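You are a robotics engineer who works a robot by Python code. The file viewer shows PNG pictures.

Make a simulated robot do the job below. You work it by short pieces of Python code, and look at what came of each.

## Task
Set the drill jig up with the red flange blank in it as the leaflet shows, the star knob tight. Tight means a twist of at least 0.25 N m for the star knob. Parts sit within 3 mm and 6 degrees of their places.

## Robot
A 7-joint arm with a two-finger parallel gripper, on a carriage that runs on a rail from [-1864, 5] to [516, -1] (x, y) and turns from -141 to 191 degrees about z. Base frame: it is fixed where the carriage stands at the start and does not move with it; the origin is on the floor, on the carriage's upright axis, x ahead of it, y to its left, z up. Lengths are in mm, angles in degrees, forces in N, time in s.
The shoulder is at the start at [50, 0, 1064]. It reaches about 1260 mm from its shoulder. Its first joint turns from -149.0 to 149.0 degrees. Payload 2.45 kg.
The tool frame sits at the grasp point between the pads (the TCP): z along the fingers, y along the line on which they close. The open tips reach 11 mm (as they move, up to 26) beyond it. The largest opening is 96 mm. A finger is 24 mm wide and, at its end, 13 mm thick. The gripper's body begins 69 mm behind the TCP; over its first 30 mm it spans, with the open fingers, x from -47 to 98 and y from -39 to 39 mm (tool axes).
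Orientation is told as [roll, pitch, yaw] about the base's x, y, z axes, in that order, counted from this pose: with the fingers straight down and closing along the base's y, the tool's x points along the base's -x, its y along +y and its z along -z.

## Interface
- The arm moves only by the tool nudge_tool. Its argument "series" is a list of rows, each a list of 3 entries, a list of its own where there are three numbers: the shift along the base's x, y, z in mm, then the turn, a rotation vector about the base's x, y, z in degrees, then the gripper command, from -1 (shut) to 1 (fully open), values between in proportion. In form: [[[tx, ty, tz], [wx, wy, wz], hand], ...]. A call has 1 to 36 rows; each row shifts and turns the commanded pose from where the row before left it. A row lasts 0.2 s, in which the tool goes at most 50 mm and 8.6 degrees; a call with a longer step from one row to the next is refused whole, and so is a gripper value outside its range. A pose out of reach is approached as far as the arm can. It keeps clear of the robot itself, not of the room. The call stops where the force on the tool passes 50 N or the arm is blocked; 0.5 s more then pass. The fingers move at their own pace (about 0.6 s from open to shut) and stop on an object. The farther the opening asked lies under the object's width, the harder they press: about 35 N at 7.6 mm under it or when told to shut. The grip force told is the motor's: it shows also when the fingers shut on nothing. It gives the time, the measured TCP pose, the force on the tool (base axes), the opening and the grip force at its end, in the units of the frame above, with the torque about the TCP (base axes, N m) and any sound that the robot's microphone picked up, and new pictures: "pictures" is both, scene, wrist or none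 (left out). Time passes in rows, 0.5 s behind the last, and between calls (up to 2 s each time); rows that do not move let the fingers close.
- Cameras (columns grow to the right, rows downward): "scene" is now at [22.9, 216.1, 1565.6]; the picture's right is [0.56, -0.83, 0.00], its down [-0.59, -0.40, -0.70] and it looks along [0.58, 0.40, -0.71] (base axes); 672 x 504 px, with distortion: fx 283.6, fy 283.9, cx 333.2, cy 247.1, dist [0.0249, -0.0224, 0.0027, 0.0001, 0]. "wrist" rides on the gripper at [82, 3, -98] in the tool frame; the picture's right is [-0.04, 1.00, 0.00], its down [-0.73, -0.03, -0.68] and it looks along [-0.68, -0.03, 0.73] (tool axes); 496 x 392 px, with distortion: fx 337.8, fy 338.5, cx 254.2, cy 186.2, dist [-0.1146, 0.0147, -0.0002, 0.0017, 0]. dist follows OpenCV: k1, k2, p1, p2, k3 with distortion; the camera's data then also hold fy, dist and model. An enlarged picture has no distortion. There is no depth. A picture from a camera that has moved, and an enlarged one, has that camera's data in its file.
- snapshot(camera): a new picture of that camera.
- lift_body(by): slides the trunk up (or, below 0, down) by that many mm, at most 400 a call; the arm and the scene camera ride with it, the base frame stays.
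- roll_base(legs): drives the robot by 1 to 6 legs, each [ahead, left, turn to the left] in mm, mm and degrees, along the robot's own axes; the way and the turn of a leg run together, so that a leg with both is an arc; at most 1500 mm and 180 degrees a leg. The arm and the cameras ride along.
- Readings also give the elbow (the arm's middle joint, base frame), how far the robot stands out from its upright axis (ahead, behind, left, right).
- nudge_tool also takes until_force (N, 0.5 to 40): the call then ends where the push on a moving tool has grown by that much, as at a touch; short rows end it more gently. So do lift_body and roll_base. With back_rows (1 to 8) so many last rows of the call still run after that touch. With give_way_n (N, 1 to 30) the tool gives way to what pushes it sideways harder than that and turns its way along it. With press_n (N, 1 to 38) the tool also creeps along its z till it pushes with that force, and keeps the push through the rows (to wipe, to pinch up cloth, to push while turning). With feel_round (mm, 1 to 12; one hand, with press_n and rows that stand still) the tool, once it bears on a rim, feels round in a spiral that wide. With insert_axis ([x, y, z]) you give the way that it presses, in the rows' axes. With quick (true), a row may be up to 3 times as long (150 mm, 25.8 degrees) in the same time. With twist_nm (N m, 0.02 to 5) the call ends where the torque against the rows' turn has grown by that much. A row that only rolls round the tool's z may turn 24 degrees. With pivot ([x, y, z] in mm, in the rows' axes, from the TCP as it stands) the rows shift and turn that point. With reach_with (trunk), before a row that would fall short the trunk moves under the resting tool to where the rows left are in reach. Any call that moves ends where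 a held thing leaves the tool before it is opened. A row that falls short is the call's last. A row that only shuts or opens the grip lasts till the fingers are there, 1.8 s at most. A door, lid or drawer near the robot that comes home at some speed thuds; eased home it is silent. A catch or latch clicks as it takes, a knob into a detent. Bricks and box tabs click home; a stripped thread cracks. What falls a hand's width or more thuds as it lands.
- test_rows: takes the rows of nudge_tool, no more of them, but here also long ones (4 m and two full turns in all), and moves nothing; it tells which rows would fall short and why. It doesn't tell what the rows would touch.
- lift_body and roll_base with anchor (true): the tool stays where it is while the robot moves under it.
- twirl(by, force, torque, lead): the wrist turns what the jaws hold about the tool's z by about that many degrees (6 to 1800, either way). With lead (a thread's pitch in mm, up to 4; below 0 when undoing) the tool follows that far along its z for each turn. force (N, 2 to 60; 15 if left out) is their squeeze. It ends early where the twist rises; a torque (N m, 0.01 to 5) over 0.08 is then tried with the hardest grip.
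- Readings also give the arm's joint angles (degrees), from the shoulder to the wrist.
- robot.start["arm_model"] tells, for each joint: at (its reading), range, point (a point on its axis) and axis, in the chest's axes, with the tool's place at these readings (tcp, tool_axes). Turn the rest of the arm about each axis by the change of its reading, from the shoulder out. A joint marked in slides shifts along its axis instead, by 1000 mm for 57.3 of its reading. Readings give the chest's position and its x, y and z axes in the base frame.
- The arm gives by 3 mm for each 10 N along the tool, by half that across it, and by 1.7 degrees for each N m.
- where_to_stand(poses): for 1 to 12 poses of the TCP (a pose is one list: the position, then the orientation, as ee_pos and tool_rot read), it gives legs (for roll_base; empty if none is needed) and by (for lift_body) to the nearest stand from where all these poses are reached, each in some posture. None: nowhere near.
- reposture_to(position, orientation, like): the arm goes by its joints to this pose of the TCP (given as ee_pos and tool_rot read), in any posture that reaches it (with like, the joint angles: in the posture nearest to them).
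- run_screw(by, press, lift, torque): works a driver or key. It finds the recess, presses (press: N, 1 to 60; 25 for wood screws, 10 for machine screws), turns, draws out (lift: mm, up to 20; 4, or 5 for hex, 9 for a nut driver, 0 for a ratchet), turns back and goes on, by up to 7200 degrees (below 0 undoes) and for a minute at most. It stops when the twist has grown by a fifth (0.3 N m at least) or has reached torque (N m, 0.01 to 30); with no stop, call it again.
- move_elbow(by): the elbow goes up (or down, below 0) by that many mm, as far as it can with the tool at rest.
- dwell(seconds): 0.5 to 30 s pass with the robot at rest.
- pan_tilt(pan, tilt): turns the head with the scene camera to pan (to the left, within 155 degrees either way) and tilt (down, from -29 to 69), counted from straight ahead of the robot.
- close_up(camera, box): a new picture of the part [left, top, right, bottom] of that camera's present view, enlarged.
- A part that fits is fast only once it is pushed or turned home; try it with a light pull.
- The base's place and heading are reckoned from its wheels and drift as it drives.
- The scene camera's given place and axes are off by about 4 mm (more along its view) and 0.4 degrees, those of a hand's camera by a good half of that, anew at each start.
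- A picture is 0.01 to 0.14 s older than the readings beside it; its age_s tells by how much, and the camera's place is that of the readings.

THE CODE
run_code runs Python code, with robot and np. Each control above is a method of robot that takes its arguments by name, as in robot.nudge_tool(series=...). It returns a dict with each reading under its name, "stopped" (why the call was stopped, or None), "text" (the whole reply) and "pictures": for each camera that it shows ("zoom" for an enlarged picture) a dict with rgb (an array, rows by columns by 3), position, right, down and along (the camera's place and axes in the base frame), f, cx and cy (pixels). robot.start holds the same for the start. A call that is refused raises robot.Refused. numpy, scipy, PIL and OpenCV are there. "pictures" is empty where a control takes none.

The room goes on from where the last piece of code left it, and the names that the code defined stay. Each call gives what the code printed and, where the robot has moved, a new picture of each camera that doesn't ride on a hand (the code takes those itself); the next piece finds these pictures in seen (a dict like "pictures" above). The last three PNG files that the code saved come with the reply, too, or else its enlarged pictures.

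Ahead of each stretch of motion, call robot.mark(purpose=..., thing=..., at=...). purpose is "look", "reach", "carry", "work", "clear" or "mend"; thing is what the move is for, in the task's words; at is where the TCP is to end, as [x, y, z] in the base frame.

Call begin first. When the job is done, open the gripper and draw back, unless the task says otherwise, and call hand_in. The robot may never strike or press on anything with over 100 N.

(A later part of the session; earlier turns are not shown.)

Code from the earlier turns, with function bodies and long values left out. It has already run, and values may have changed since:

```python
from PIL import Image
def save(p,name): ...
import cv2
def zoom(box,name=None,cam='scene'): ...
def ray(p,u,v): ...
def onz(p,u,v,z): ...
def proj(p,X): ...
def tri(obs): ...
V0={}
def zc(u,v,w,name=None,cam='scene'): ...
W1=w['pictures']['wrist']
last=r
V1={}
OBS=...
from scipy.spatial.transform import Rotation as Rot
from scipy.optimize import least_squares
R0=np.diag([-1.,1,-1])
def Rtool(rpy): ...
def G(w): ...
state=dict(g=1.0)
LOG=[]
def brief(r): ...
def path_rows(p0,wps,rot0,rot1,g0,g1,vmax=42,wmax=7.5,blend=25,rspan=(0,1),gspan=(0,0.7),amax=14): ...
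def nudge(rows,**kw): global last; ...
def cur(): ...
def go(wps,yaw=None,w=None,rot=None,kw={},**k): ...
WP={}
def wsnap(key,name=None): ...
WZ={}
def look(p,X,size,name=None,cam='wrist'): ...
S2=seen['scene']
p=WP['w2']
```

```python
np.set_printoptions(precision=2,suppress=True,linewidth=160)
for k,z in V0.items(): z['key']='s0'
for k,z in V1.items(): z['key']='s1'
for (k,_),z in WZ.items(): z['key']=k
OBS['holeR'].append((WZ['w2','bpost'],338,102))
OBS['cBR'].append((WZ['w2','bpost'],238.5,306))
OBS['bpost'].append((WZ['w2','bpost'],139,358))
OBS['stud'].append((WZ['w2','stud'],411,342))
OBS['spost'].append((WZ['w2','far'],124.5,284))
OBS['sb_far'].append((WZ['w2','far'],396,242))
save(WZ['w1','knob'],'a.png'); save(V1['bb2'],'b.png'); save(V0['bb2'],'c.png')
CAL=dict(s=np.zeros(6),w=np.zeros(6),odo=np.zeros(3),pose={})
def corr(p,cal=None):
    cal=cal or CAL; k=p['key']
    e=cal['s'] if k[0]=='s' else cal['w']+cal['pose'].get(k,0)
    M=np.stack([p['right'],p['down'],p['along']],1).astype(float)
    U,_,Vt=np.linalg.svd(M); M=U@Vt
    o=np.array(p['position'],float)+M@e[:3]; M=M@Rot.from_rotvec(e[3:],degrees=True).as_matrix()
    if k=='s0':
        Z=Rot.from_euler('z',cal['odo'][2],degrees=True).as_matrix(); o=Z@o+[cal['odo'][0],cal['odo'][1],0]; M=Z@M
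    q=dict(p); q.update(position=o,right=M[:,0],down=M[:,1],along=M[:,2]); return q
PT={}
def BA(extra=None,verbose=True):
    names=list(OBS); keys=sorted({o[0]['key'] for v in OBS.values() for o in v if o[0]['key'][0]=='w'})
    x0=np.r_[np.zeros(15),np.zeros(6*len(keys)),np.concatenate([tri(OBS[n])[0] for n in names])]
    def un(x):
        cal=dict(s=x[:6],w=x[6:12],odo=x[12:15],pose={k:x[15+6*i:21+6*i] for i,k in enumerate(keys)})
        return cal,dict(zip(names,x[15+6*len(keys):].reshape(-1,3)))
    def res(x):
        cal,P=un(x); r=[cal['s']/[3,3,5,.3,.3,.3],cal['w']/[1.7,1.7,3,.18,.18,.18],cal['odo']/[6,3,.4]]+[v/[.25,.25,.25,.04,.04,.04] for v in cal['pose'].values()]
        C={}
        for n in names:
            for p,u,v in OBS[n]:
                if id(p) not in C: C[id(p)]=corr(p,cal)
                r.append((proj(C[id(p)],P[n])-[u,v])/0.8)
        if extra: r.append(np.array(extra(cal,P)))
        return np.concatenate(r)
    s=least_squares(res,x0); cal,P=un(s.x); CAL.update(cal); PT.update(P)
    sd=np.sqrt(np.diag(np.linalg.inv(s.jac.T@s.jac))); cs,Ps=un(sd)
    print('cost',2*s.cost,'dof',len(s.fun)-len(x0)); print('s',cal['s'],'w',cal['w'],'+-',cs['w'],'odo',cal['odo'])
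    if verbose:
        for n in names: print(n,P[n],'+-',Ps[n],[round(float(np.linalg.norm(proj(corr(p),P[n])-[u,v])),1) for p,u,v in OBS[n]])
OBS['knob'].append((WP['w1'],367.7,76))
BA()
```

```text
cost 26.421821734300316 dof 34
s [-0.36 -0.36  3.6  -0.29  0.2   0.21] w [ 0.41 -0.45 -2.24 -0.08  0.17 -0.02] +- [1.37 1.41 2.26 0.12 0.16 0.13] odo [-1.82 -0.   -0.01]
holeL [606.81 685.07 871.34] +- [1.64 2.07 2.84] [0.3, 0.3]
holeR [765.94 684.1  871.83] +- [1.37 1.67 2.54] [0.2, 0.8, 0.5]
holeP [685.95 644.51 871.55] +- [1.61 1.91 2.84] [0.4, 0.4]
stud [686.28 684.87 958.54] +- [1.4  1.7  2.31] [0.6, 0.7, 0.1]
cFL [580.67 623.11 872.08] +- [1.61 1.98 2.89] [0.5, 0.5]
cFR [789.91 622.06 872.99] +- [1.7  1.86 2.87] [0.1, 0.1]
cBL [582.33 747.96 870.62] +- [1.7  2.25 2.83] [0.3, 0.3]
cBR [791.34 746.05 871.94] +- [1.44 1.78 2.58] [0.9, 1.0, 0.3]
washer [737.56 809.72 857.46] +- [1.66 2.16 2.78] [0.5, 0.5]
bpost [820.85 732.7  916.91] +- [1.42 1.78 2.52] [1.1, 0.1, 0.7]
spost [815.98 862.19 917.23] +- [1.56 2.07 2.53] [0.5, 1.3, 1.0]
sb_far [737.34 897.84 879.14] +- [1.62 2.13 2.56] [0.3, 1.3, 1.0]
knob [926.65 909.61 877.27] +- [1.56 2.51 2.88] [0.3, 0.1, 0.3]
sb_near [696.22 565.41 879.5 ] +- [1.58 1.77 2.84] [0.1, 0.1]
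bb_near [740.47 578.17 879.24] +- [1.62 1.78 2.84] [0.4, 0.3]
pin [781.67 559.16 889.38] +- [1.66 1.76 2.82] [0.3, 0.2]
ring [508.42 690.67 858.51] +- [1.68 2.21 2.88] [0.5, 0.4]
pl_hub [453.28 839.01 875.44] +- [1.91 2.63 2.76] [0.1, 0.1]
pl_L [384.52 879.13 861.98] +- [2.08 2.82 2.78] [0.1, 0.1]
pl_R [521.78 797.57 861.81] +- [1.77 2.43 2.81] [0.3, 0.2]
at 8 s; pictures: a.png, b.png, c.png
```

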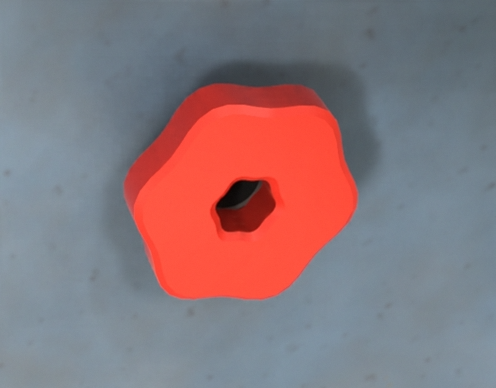

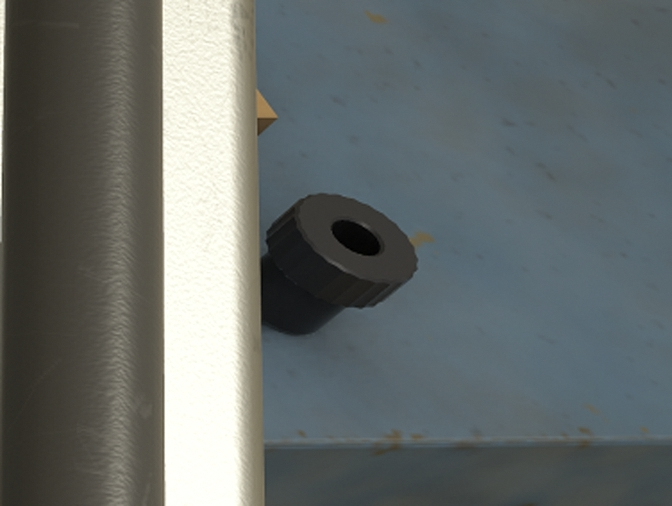

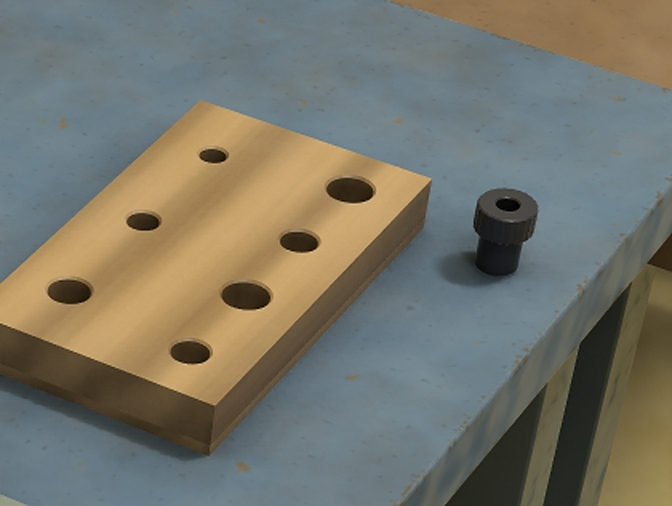

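```python
OBS['bb2']=[(V0['bb2'],507.5,204.5),(V1['bb2'],357,237.5)]
OBS['fl_hub']=[(V0['flange'],324,210),(V1['flange'],336,215.5)]
OBS['fl_hole']=[(V0['flange'],194,226.5),(V1['flange'],273,138)]
def T3(n): return tri([(corr(p),u,v) for p,u,v in OBS[n]])
for n in ('bb2','fl_hub','fl_hole'): PT[n]=T3(n)[0]; print(n,T3(n))
print('table', tri([(corr(V0['base']),267,432),(corr(V1['base']),103,353)]))
def circ(c,r,R=np.eye(3),n=72):
    t=np.linspace(0,2*np.pi,n,endpoint=False); return np.array(c)+r*(np.cos(t)[:,None]*R[:,0]+np.sin(t)[:,None]*R[:,1])
def overlay(p,items,name=None,sc=2,crop=None,gamma=1,raw=False):
    q=p if raw else corr(p); im=(255*(np.asarray(p['rgb'])/255.)**gamma).astype(np.uint8)
    im=cv2.resize(im,None,fx=sc,fy=sc,interpolation=cv2.INTER_CUBIC)
    for X in items:
        uv=np.atleast_2d(proj(q,X))
        for u,v in (uv+0.5)*sc-0.5:
            if abs(u)<1e4 and abs(v)<1e4: cv2.circle(im,(int(round(u*8)),int(round(v*8))),7,(0,255,255),-1,cv2.LINE_AA,3)
    if crop: im=im[int(crop[1]*sc):int(crop[3]*sc),int(crop[0]*sc):int(crop[2]*sc)]
    if name: Image.fromarray(im).save(name)
    return im
def stack(top,prof,R=np.eye(3),n=36): return [circ(np.array(top)-R[:,2]*d,r,R,n) for d,r in prof]
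def hcat(ims,name):
    h=max(i.shape[0] for i in ims); Image.fromarray(np.concatenate([np.pad(i,((0,h-i.shape[0]),(0,4),(0,0))) for i in ims],1)).save(name)
PROF=dict(bpost=[(0,6.5),(16,13),(53,13),(67,8)],spost=[(0,5),(16,11),(53,11),(67,6)],stud=[(0,4.5),(17,6),(50,16),(87,16)])
hcat([overlay(V0['far'],stack(PT['bpost'],PROF['bpost'])+stack(PT['spost'],PROF['spost']),sc=3,crop=[230,130,620,420])],'a.png')
hcat([overlay(WZ['w2','bpost'],stack(PT['bpost'],PROF['bpost']),sc=3,crop=[60,190,230,388],gamma=.6),overlay(WZ['w2','far'],stack(PT['spost'],PROF['spost']),sc=3,crop=[60,60,200,310]),overlay(V0['base'],stack(PT['stud'],PROF['stud']),sc=4,crop=[230,65,340,255])],'b.png')
def intool(p):
    q=corr(p); e=WP[p['key']]['ee']; R=Rtool(e[1]); o=np.array(e[0])
    q.update(position=R.T@(q['position']-o),right=R.T@q['right'],down=R.T@q['down'],along=R.T@q['along']); return q
def ony(q,u,v,y):
    o,d=ray(q,u,v); return o+d*(y-o[1])/d[1]
q=intool(WP['w2']); print(q['position'])
for u,v,y in ((376,237,-28.65),(392,326,-28.65),(658,228,28.65),(646,315,28.65)): print(ony(q,u/2-.25,v/2-.25,y))
q=intool(WP['w1']); print(q['position'])
for u,v,y in ((136,137,-48),(149,181,-48),(384,129,48),(371.5,176,48)): print(ony(q,u,v,y))
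WZ['w2','f']=zc(260,165,200,'c.png',cam='wrist')
```

```text
bb2 (array([1060.46,  560.75,  880.02]), [0.01808744087520385, 0.018087440875039062])
fl_hub (array([334.95, 621.49, 877.93]), [0.07660776167296514, 0.07660776167289432])
fl_hole (array([317.74, 658.09, 861.62]), [0.1610908858874025, 0.16109088588746626])
table (array([580.82, 622.91, 851.59]), [0.11282277391290402, 0.11282277391288649])
[ 83.17   3.4  -99.66]
[  6.48 -28.65  28.34]
[-17.69 -28.65  27.28]
[17.5  28.65  9.7 ]
[-4.01 28.65 11.09]
[ 83.28   4.11 -98.11]
[  5.93 -48.    17.22]
[-17.62 -48.    15.94]
[15.91 48.    2.09]
[-6.85 48.    2.65]
at 8 s; pictures: a.png, b.png, c.png
```

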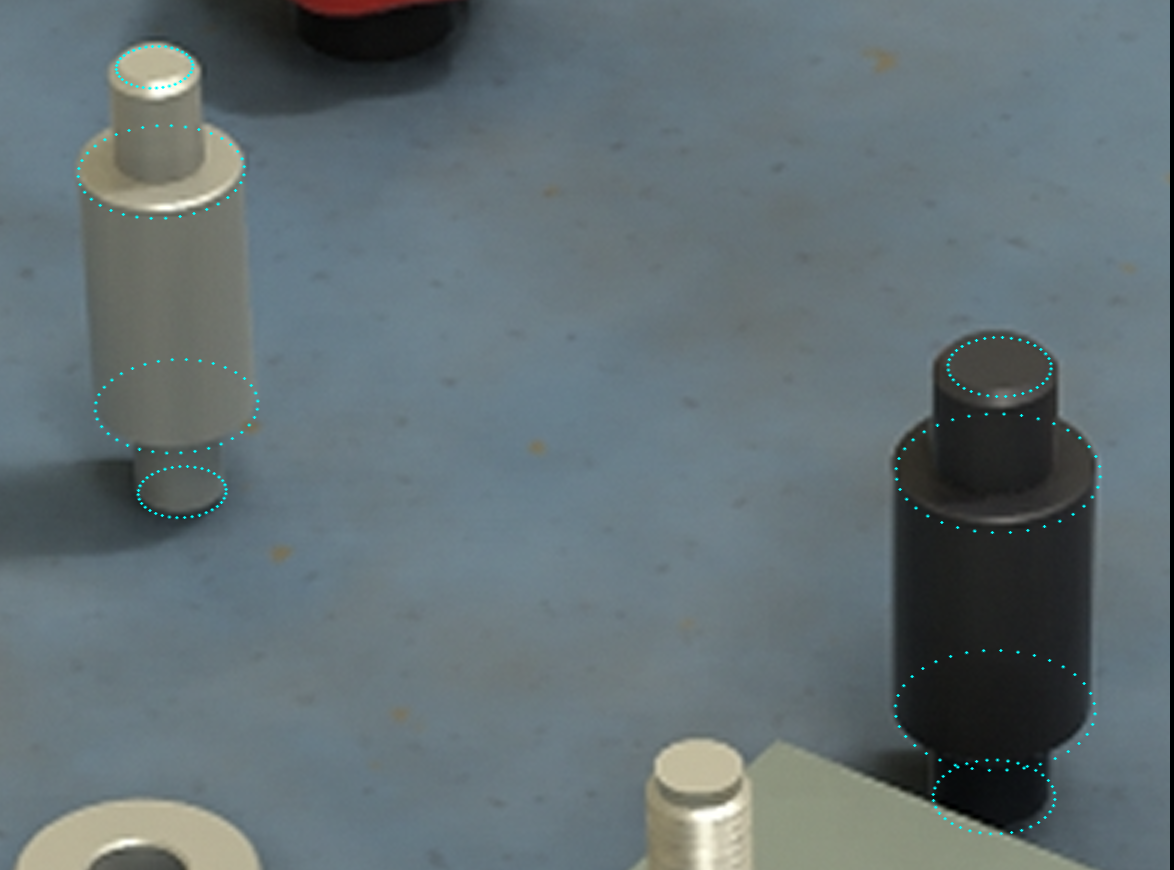

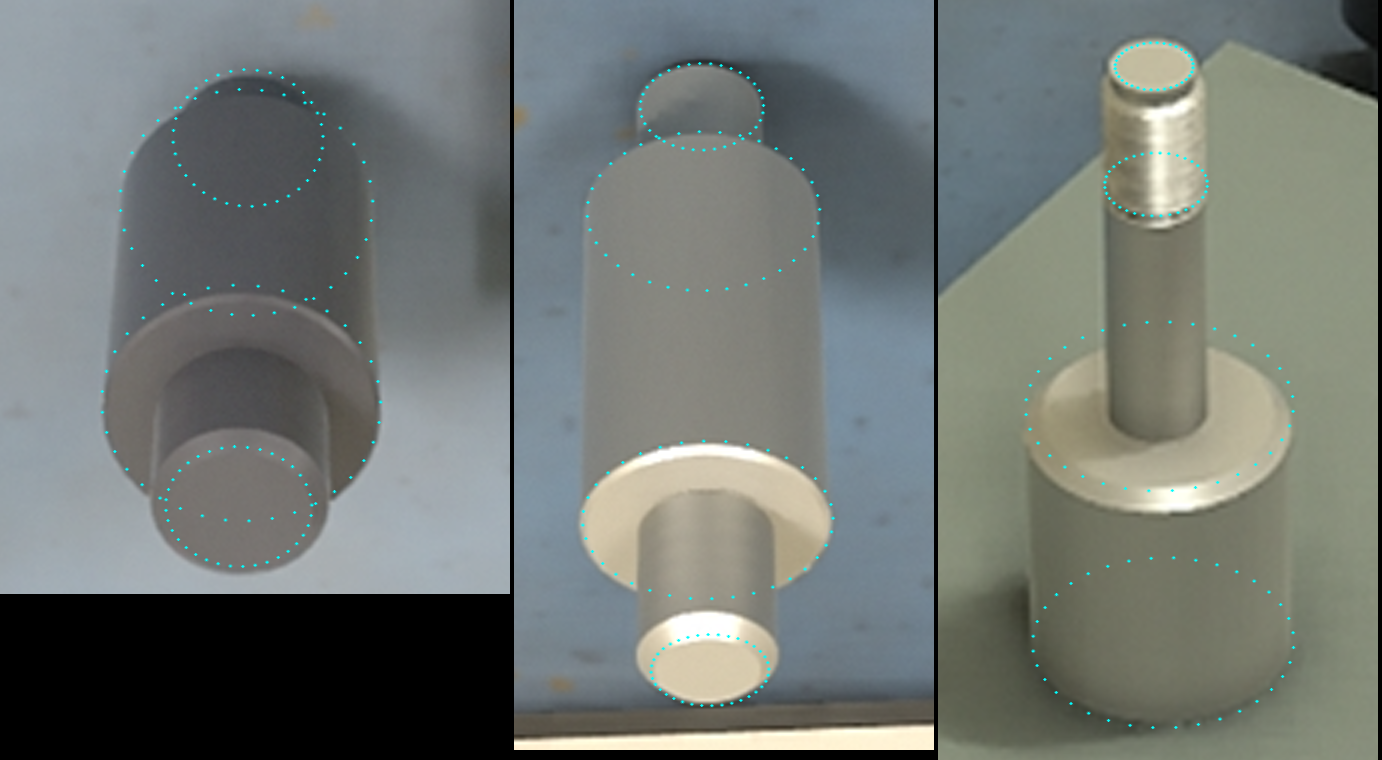

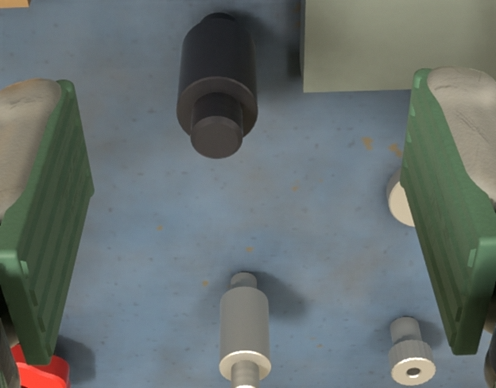

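```python
zl=zc(190,140,70,cam='wrist'); zr=zc(328,136,70,cam='wrist'); zl['key']=zr['key']='w2'; WZ['w2','tl']=zl; WZ['w2','tr']=zr
hcat([zl['rgb'],zr['rgb']],'a.png'); hcat([WZ['w1','fL']['rgb'],WZ['w1','fR']['rgb']],'b.png')
```

```text
at 8 s; pictures: a.png, b.png
```

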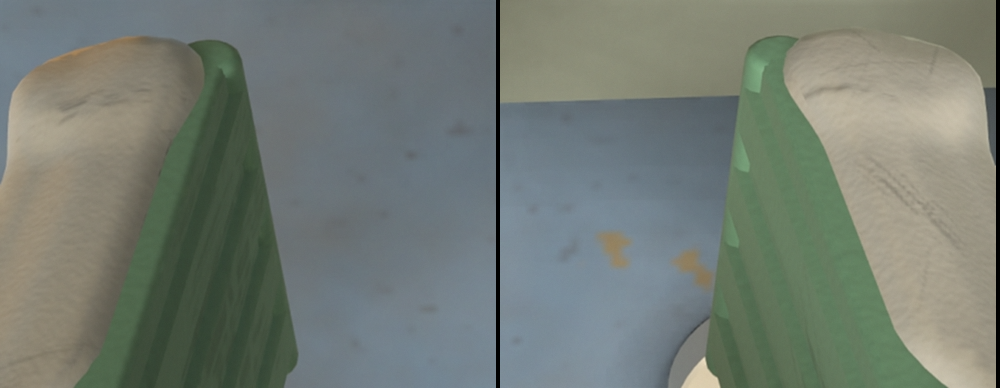

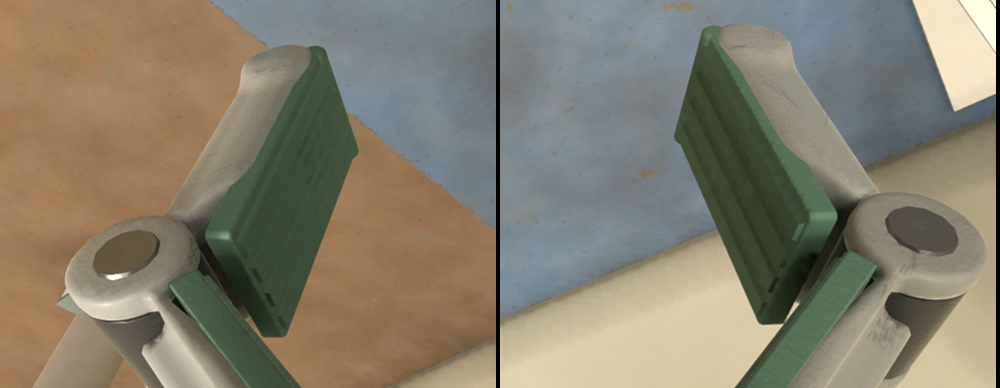

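```python
def camM(p):
    M=np.stack([p['right'],p['down'],p['along']],1).astype(float); U,_,Vt=np.linalg.svd(M); return U@Vt
def mount(show=False):
    ts,rs=[],[]
    for k,p in WP.items():
        R=Rtool(p['ee'][1]); ts.append(R.T@(p['position']-p['ee'][0])); rs.append(R.T@camM(p))
    Rm=Rot.from_matrix(np.array(rs)).mean().as_matrix()
    ts=[(camM(p)@Rm.T).T@(p['position']-p['ee'][0]) for p in WP.values()]
    if show:
        for k,t,r in zip(WP,ts,rs): print(k,t,Rot.from_matrix(r@Rm.T).as_rotvec(degrees=True))
    return np.mean(ts+[np.array([82.,3,-98])],0),Rm
MT=mount(True)
def toolpose(p):
    R=camM(p)@MT[1].T; return np.array(p['position'])-R@MT[0],R
def intool(p,cal=None):
    e=(cal or CAL)['w']; M=MT[1]; o=MT[0]+M@e[:3]; M=M@Rot.from_rotvec(e[3:],degrees=True).as_matrix()
    q=dict(p); q.update(position=o,right=M[:,0],down=M[:,1],along=M[:,2]); return q
fL,fR=WZ['w1','fL'],WZ['w1','fR']
SYM=dict(n2=((zl,241,52),(zr,246,50)),f2=((zl,297,358),(zr,206,362)),n1=((fL,326,50),(fR,202,31)),f1=((fL,358,152),(fR,174,136)),cap=((fL,126,253),(fR,422,230)),un=((fL,231,238),(fR,308,216)),uf=((fL,285,333),(fR,260,320)))
def sympts(cal):
    out={}; m=np.array([1,-1,1.])
    for k,(a,b) in SYM.items():
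        o1,d1=ray(intool(a[0],cal),a[1],a[2]); o2,d2=ray(intool(b[0],cal),b[1],b[2]); o1,d1=o1*m,d1*m
        y={'n2':28.9,'f2':28.9,'cap':None}.get(k,48.3)
        if y is None: s1=(15-o1[0])/d1[0]; s2=(15-o2[0])/d2[0]
        else: s1=(y-o1[1])/d1[1]; s2=(y-o2[1])/d2[1]
        out[k]=(o1+s1*d1,o2+s2*d2,(d1+d2)/2)
    return out
def extra(cal,P):
    S=sympts(cal); r=[]
    for k,(a,b,d) in S.items():
        e=a-b; al=e@d; r+=[al/1.5,*((e-al*d)/0.4)]
    for n,f in (('n2','f2'),('n1','f1'),('un','uf')):
        r.append((S[n][0]+S[n][1]+S[f][0]+S[f][1])[0]/4/1.5)
    zs=np.array([P[k][2] for k in ('holeL','holeR','holeP','cFL','cFR','cBL','cBR')]); r+=list((zs-zs.mean())/0.3)
    r+=list(((P['holeL']+P['holeR'])/2-P['stud'])[:2]/0.2)
    return r
BA(extra)
for k,v in sympts(CAL).items(): print(k,v[0],v[1])
print(intool(WP['w2'])['position'])
```

```text
w1 [ 81.31   3.66 -96.89] [-0.03 -0.09  0.  ]
w2 [ 81.45   2.86 -98.2 ] [ 0.03  0.09 -0.  ]
cost 40.523481519491554 dof 77
s [ 1.18 -0.19  2.72 -0.29  0.23  0.26] w [-2.2  -0.75 -2.97 -0.08  0.21 -0.07] +- [0.34 1.31 1.62 0.11 0.13 0.07] odo [-0.97  1.34 -0.03]
holeL [608.78 684.4  871.59] +- [0.89 1.03 2.31] [0.4, 0.2]
holeR [768.26 683.42 871.65] +- [0.49 0.92 2.31] [0.2, 0.7, 0.3]
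holeP [687.99 643.7  871.66] +- [0.75 0.99 2.32] [0.4, 0.4]
stud [688.5 684.  958.6] +- [0.65 0.93 2.12] [0.7, 0.7, 0.1]
cFL [582.89 622.72 871.69] +- [0.99 1.04 2.32] [0.5, 0.5]
cFR [793.03 621.99 871.74] +- [0.68 0.94 2.32] [0.7, 0.5]
cBL [583.94 746.66 871.61] +- [0.98 1.25 2.32] [0.6, 0.5]
cBR [793.71 745.43 871.73] +- [0.51 1.08 2.32] [0.8, 1.1, 0.5]
washer [739.78 808.95 857.58] +- [0.99 1.52 2.57] [0.4, 0.4]
bpost [823.23 732.01 916.87] +- [0.45 1.08 2.3 ] [0.9, 0.3, 0.5]
spost [818.21 861.27 917.51] +- [0.61 1.45 2.3 ] [0.6, 1.5, 1.2]
sb_far [739.53 896.94 879.41] +- [0.73 1.51 2.35] [0.3, 1.3, 1.1]
knob [928.28 907.84 878.12] +- [0.92 1.59 2.43] [0.6, 0.3, 0.8]
sb_near [698.28 564.63 879.47] +- [1.09 1.14 2.6 ] [0.0, 0.0]
bb_near [742.55 577.33 879.24] +- [1.13 1.15 2.61] [0.3, 0.3]
pin [783.75 558.26 889.39] +- [1.2  1.14 2.6 ] [0.3, 0.3]
ring [510.47 690.18 858.48] +- [1.23 1.5  2.61] [0.5, 0.4]
pl_hub [455.41 838.64 875.51] +- [1.42 1.92 2.55] [0.2, 0.2]
pl_L [386.64 878.85 862.06] +- [1.64 2.09 2.57] [0.0, 0.0]
pl_R [523.91 797.1  861.86] +- [1.24 1.75 2.59] [0.3, 0.3]
bb2 [1062.48  559.47  880.21] +- [2.09 1.47 2.87] [0.2, 0.1]
fl_hub [336.8  621.19 877.85] +- [1.71 1.57 2.52] [0.4, 0.4]
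fl_hole [319.62 657.84 861.56] +- [1.77 1.63 2.52] [0.5, 0.5]
n2 [10.59 28.9  22.21] [10.86 28.9  21.47]
f2 [-12.23  28.9   21.07] [-12.78  28.9   21.49]
n1 [10.37 48.3  10.25] [10.38 48.3   9.76]
f1 [-12.68  48.3    9.29] [-12.99  48.3    9.81]
cap [ 15.    58.8  -39.01] [ 15.    58.79 -39.31]
un [ 12.43  48.3  -34.7 ] [ 12.58  48.3  -34.46]
uf [ -9.19  48.3  -34.35] [ -8.99  48.3  -34.54]
[ 84.24   1.08 -99.37]
at 8 s; pictures: none, as the robot has not moved
```

```python
def cur():
    p=robot.snapshot(camera='wrist')['pictures']['wrist']; return toolpose(p)
print(cur()[0])
robot.mark(purpose='reach',thing='black post',at=[823,732,906])
go([[823.2,732,965],[823.2,732,906]],yaw=90,vmax=30,blend=22)
p=wsnap('w3','w.png'); print(toolpose(p)[0]); mount(True)
z=WZ['w3','bpost']=look(p,[823,732,885],95)
z2=WZ['w3','holeR']=look(p,[780,712,872],85)
hcat([overlay(z,stack(PT['bpost'],[(0,7),(15.5,13),(52,13),(66,8)]),gamma=.6),overlay(z2,[circ(PT['holeR'],7.2),PT['cBR']])],'a.png')
```

```text
[ 813.52  671.53 1021.5 ]
{'t': 9.8, 'ee_pos': [820.3, 732.7, 905.5], 'tool_rot': [0.0, 0.1, 90.2], 'contact_force': [0.2, -0.3, 0.3], 'moment': [-0.03, 0.03, 0.01], 'opening': 57.3, 'finger_force': 0.0, 'stopped': None}
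    joint angles: [-12.4, 94.4, 8.3, 8.3, 0.1, -94.4, -22.6] | joints allow a turn about the tool's z of: [190.0, -150.0]
[821.9 732.2 905.3]
w1 [ 81.37   3.6  -96.85] [-0.   -0.06  0.01]
w2 [ 81.51   2.8  -98.15] [0.07 0.13 0.  ]
w3 [ 82.15   1.51 -97.45] [-0.06 -0.07 -0.01]
at 10 s; pictures: scene, w.png, a.png
```

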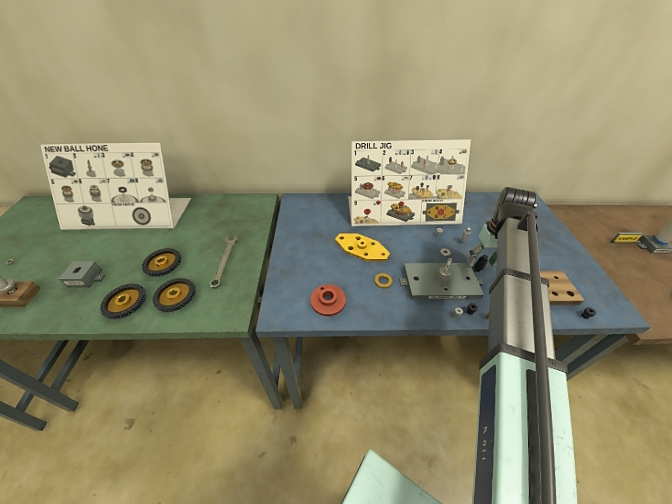

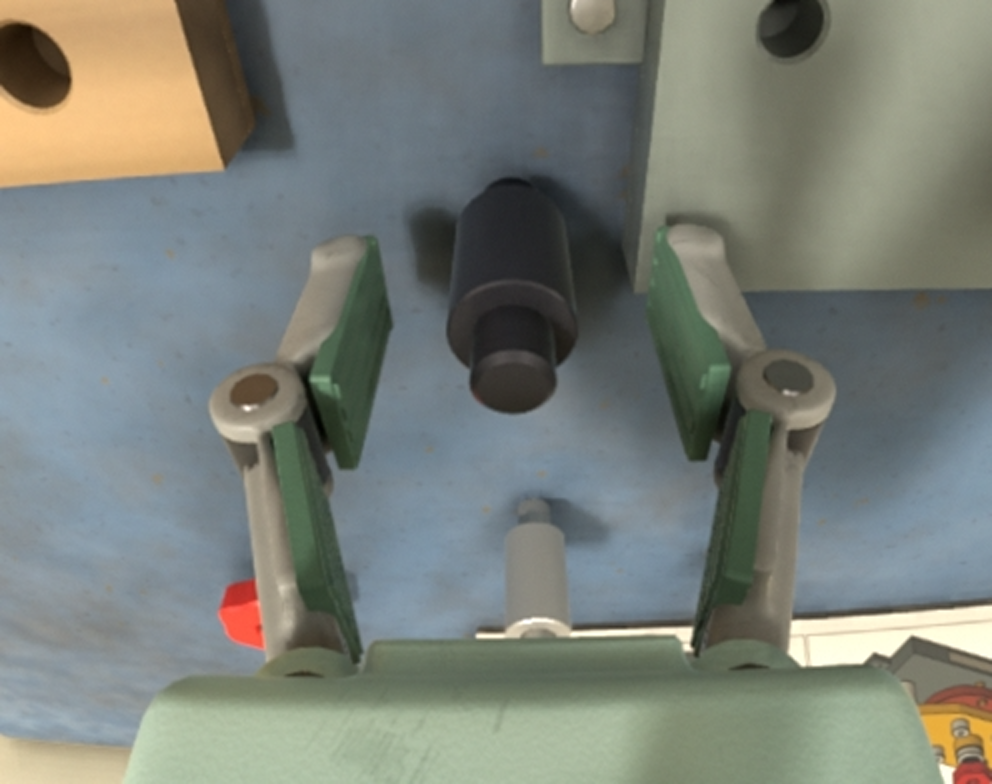

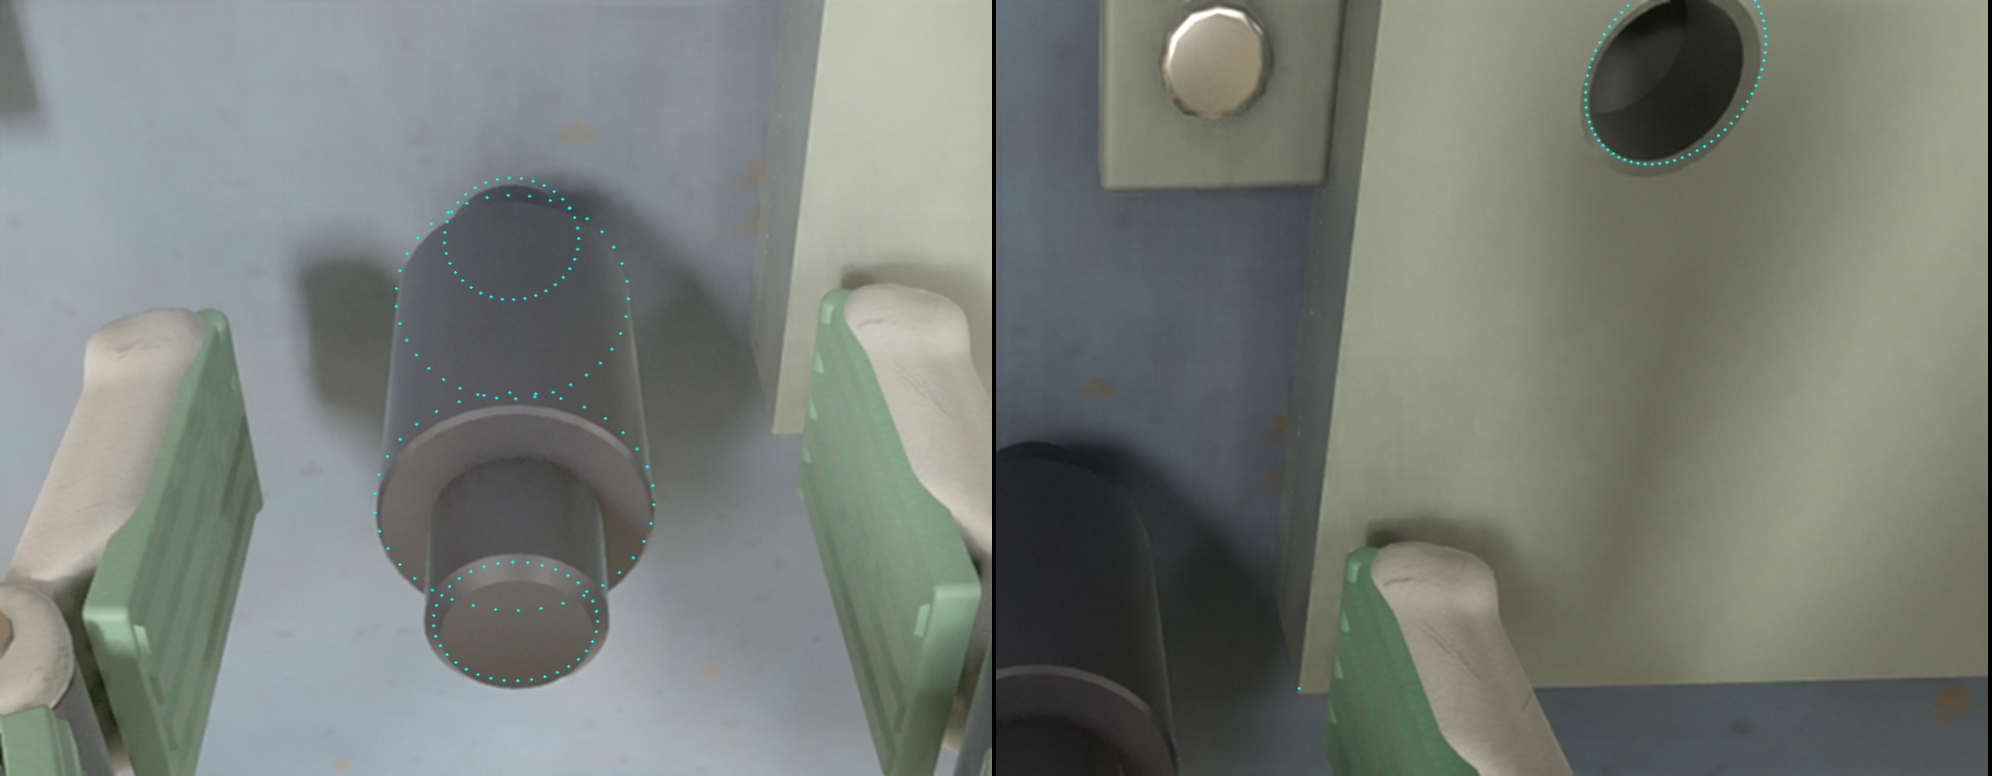

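```python
Z3=[0,0,0]
def grip(width,shift=(0,0,0),final=-1.0):
    w0=48*(1+state['g'])
    ws=[(w0+width+5)/2,width+5] if w0-width>18 else [width+5]
    rows=[[list(map(float,shift)) if i==0 else Z3,Z3,G(w)] for i,w in enumerate(ws)]+[[Z3,Z3,G(max(width-3,0))],[Z3,Z3,final]]
    return nudge(rows)
grip(26,(1.2,0,0))
p=wsnap('w4','w.png'); print(toolpose(p)[0]); mount(True)
z=WZ['w4','bpost']=look(p,[823,732,885],75)
hcat([overlay(z,stack(PT['bpost'],[(0,7),(15.5,13),(52,13),(66,8)]),gamma=.6)],'a.png')
```

```text
{'t': 11.3, 'ee_pos': [822.5, 733.4, 905.7], 'tool_rot': [0.0, 0.1, 90.2], 'contact_force': [-0.1, 0.2, 0.5], 'moment': [0.02, 0.0, 0.0], 'opening': 25.8, 'finger_force': 33.4, 'stopped': None}
    mean force: [0.16, -0.15, 0.15] | joint angles: [-12.3, 94.4, 8.4, 8.4, 0.1, -94.4, -22.7] | joints allow a turn about the tool's z of: [190.0, -150.0]
[822.47 733.12 905.61]
w1 [ 81.43   3.61 -96.8 ] [-0.01 -0.02  0.01]
w2 [ 81.57   2.81 -98.1 ] [0.05 0.16 0.01]
w3 [ 82.21   1.52 -97.4 ] [-0.08 -0.03 -0.  ]
w4 [ 81.98   3.15 -97.51] [ 0.04 -0.1  -0.02]
at 11 s; pictures: scene, w.png, a.png
```

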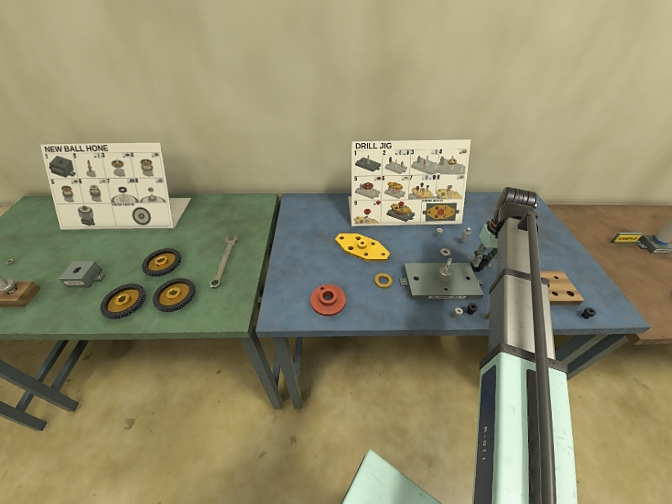

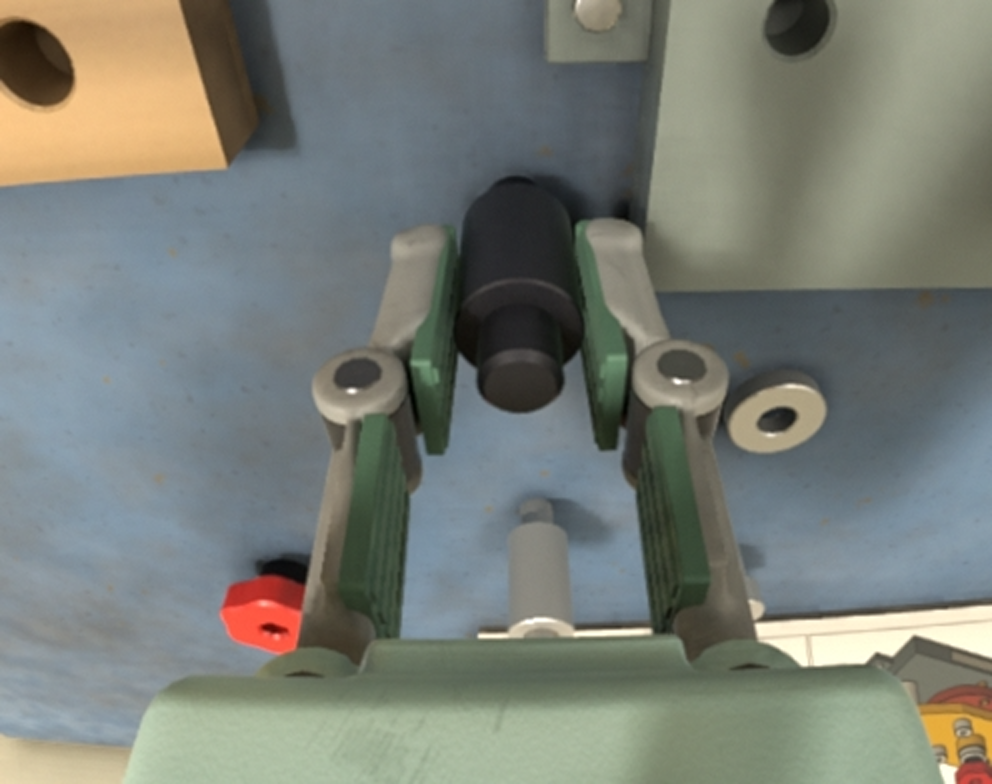

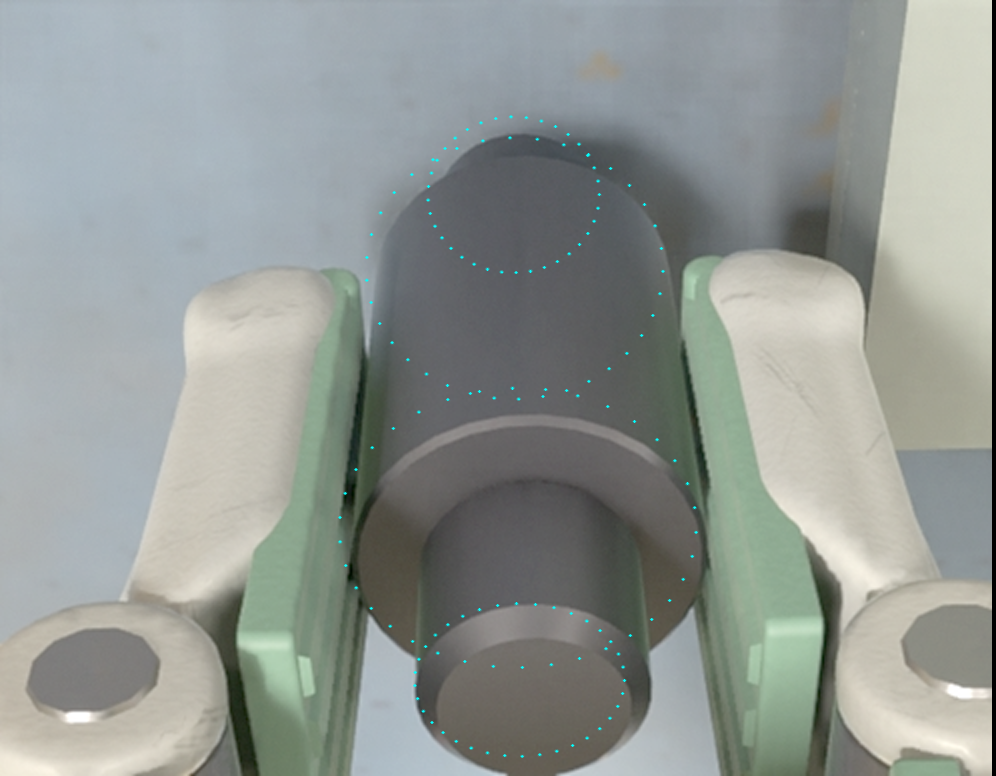

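```python
def u2(u,v,sc=2,off=0): return ((u-off+0.5)/sc-0.5,(v+0.5)/sc-0.5)
OBS['bpost'].append((WZ['w3','bpost'],*u2(517,633)))
OBS['cBR'].append((WZ['w3','holeR'],*u2(1299,694,off=996)))
WZ['w4','washer']=look(p,PT['washer'],50); WZ['w4','knob']=look(p,PT['knob'],80)
CMD=dict(p=np.array([822.9,732.5,905.5]),R=Rtool([0,0,90.15]))
TR=[]
def nudge(rows,**kw):
    global last
    r=robot.nudge_tool(series=rows,**kw); last=r; state['g']=rows[-1][2]; LOG.append(r['text']); brief(r)
    for d,w,_ in rows:
        CMD['p']=CMD['p']+d; CMD['R']=Rot.from_rotvec(w,degrees=True).as_matrix()@CMD['R']
    sync(bool(r['stopped']) or any(k in kw for k in('give_way_n','press_n','pivot')))
    return r
def meas():
    a,R=toolpose(robot.snapshot(camera='wrist')['pictures']['wrist']); return 0.65*a+0.35*np.array(last['ee_pos']),R
def sync(force=False):
    a,R=meas(); d=a-CMD['p']; dr=Rot.from_matrix(R@CMD['R'].T).as_rotvec(degrees=True); TR.append((d,dr))
    print('    meas',a,'meas-cmd',d,dr)
    if force or np.linalg.norm(d)>3: CMD['p']=a; CMD['R']=R
def cur(): return CMD['p'].copy(),CMD['R'].copy()
robot.mark(purpose='carry',thing='black post',at=[608.8,684.4,913])
go([[822.9,732.5,962],[690,746,966],[608.8,715,960],[608.8,684.4,952],[608.8,684.4,932]],yaw=90,vmax=36,blend=[28,50,20,10])
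p=wsnap('w5','w.png')
z=WZ['w5','hole']=look(p,PT['holeL']+[0,0,5],55)
hcat([overlay(z,[circ(PT['holeL'],9.3)],gamma=.6)],'a.png')
z=WZ['w5','stud']=look(p,PT['stud']-[0,0,70],110)
WZ['w5','cBL']=look(p,PT['cBL'],50); WZ['w5','ring']=look(p,PT['ring'],90)
```

```text
{'t': 14.2, 'ee_pos': [608.0, 684.0, 930.1], 'tool_rot': [0.0, 0.1, 90.2], 'contact_force': [0.0, 0.0, -1.8], 'moment': [0.02, 0.01, 0.01], 'opening': 25.8, 'finger_force': 33.8, 'stopped': None}
    joint angles: [-28.3, 97.3, 5.5, 5.5, 0.1, -97.2, -6.7] | joints allow a turn about the tool's z of: [170.0, -160.0]
    meas [608.92 683.85 930.35] meas-cmd [ 0.12 -0.55 -1.65] [-0.01 -0.02  0.2 ]
at 14 s; pictures: scene, w.png, a.png
```

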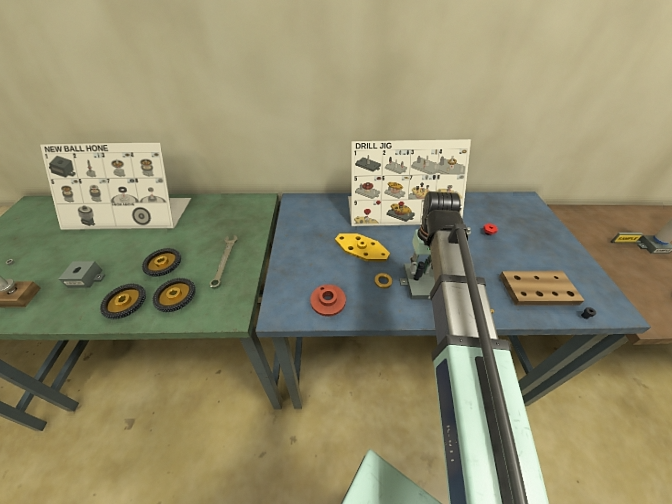

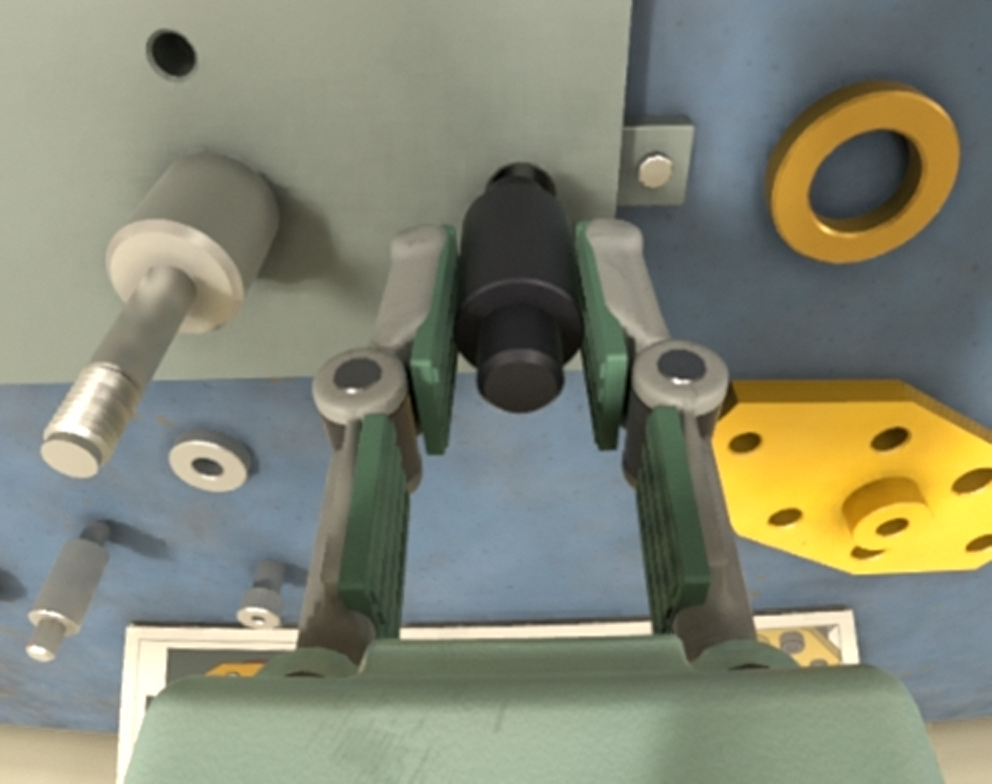

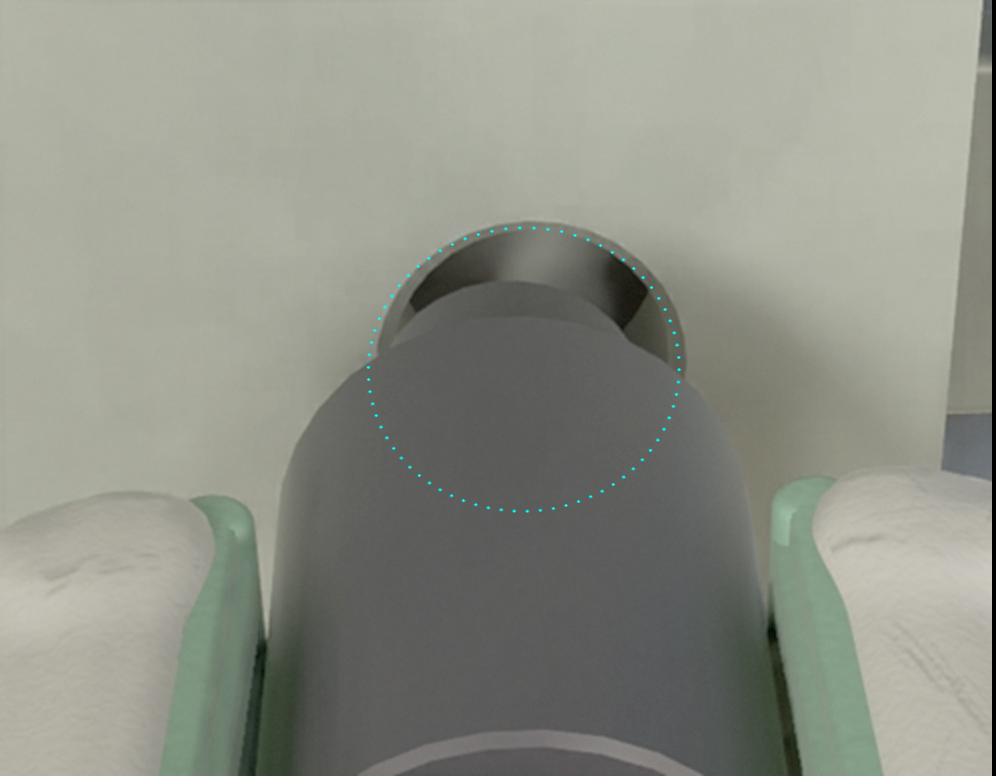

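```python
from scipy.ndimage import map_coordinates, gaussian_filter
def edges(p,q,c,r,arc=(0,360),rng=5,n=60,pol=0,sig=0.8,thr=1.5):
    im=np.asarray(p['rgb']).astype(float); im=255*(im/255)**0.7; im=gaussian_filter(im,(sig,sig,0))
    t=np.radians(np.concatenate([np.linspace(a,b,n) for a,b in np.reshape(arc,(-1,2))])); f=lambda t:np.array(c)+r*np.stack([np.cos(t),np.sin(t),0*t],1)
    uv=proj(q,f(t)); tg=proj(q,f(t+1e-3))-uv; nr=np.stack([tg[:,1],-tg[:,0]],1); nr/=np.linalg.norm(nr,axis=1)[:,None]
    nr*=np.sign(((uv-proj(q,c))*nr).sum(1))[:,None]
    s=np.arange(-rng,rng+.01,.25); out=[]
    for a,b in zip(uv,nr):
        L=a+s[:,None]*b
        if L.min()<1 or L[:,0].max()>im.shape[1]-2 or L[:,1].max()>im.shape[0]-2: continue
        v=np.stack([map_coordinates(im[...,k],[L[:,1],L[:,0]],order=1) for k in range(3)],1); g=np.gradient(gaussian_filter(v,(2,0)),.25,axis=0)
        m=np.linalg.norm(g,axis=1) if pol==0 else pol*g.sum(1)/1.73
        i=m.argmax()
        if 0<i<len(s)-1 and m[i]>thr: out.append(L[i])
    return np.array(out)
def fitc(p,c,r,arc=(0,360),free_r=True,rngs=(7,3),q=None,**k):
    q=q or corr(p); c=np.array(c,float)
    for rng in rngs:
        E=edges(p,q,c,r,arc,rng,**k); X=np.array([onz(q,u,v,c[2]) for u,v in E])[:,:2]
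        s=least_squares(lambda x:np.linalg.norm(X-x[:2],axis=1)-(x[2] if free_r else r),[c[0],c[1],r],loss='cauchy',f_scale=0.08)
        c[:2]=s.x[:2]; r=s.x[2] if free_r else r
    print('  circle',c,'r %.2f'%r,'n',len(E),'med err %.3f'%np.median(abs(s.fun)))
    return c,r
z=WZ['w5','hole']; tp=toolpose(WP['w5'])[0]; print(tp)
h=fitc(z,PT['holeL']+[-.4,-.4,0],9.3,(185,350),rngs=(3,2))
a=fitc(z,tp+[0,0,-53.5],7.9,(225,315),free_r=False)
b=fitc(z,tp+[0,0,-40],13,[(190,235),(310,350)],free_r=False)
hcat([overlay(z,[circ(*h),circ(*a),circ(*b)],gamma=.6)],'a.png')
print(h[0]-a[0],h[0]-b[0])
p=WP['w5']
WZ['w5','holeP']=look(p,PT['holeP'],45); WZ['w5','studtop']=look(p,PT['stud']-[0,0,6],40); WZ['w5','washer']=look(p,PT['washer'],60); WZ['w5','plate']=look(p,PT['pl_hub']+[20,-10,-10],170)
hp=fitc(WZ['w5','holeP'],PT['holeP'],6.3)
hcat([overlay(WZ['w5','holeP'],[circ(*hp)]),overlay(WZ['w5','studtop'],[circ(PT['stud'],4.8)])],'b.png')
hcat([overlay(WZ['w5','ring'],[circ(PT['ring'],18),circ(PT['ring'],27)]),overlay(WZ['w5','plate'],[circ(PT['pl_hub'],7),circ(PT['pl_R'],7.3)])],'c.png')
```

```text
[609.42 683.77 930.48]
  circle [608.31 683.99 871.59] r 9.25 n 60 med err 0.002
  circle [609.63 683.55 876.98] r 7.90 n 58 med err 0.024
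  circle [609.51 683.98 890.48] r 13.00 n 120 med err 0.025
[-1.31  0.43 -5.39] [ -1.19   0.   -18.89]
  circle [688.27 643.58 871.66] r 6.28 n 60 med err 0.008
at 14 s; pictures: a.png, b.png, c.png
```

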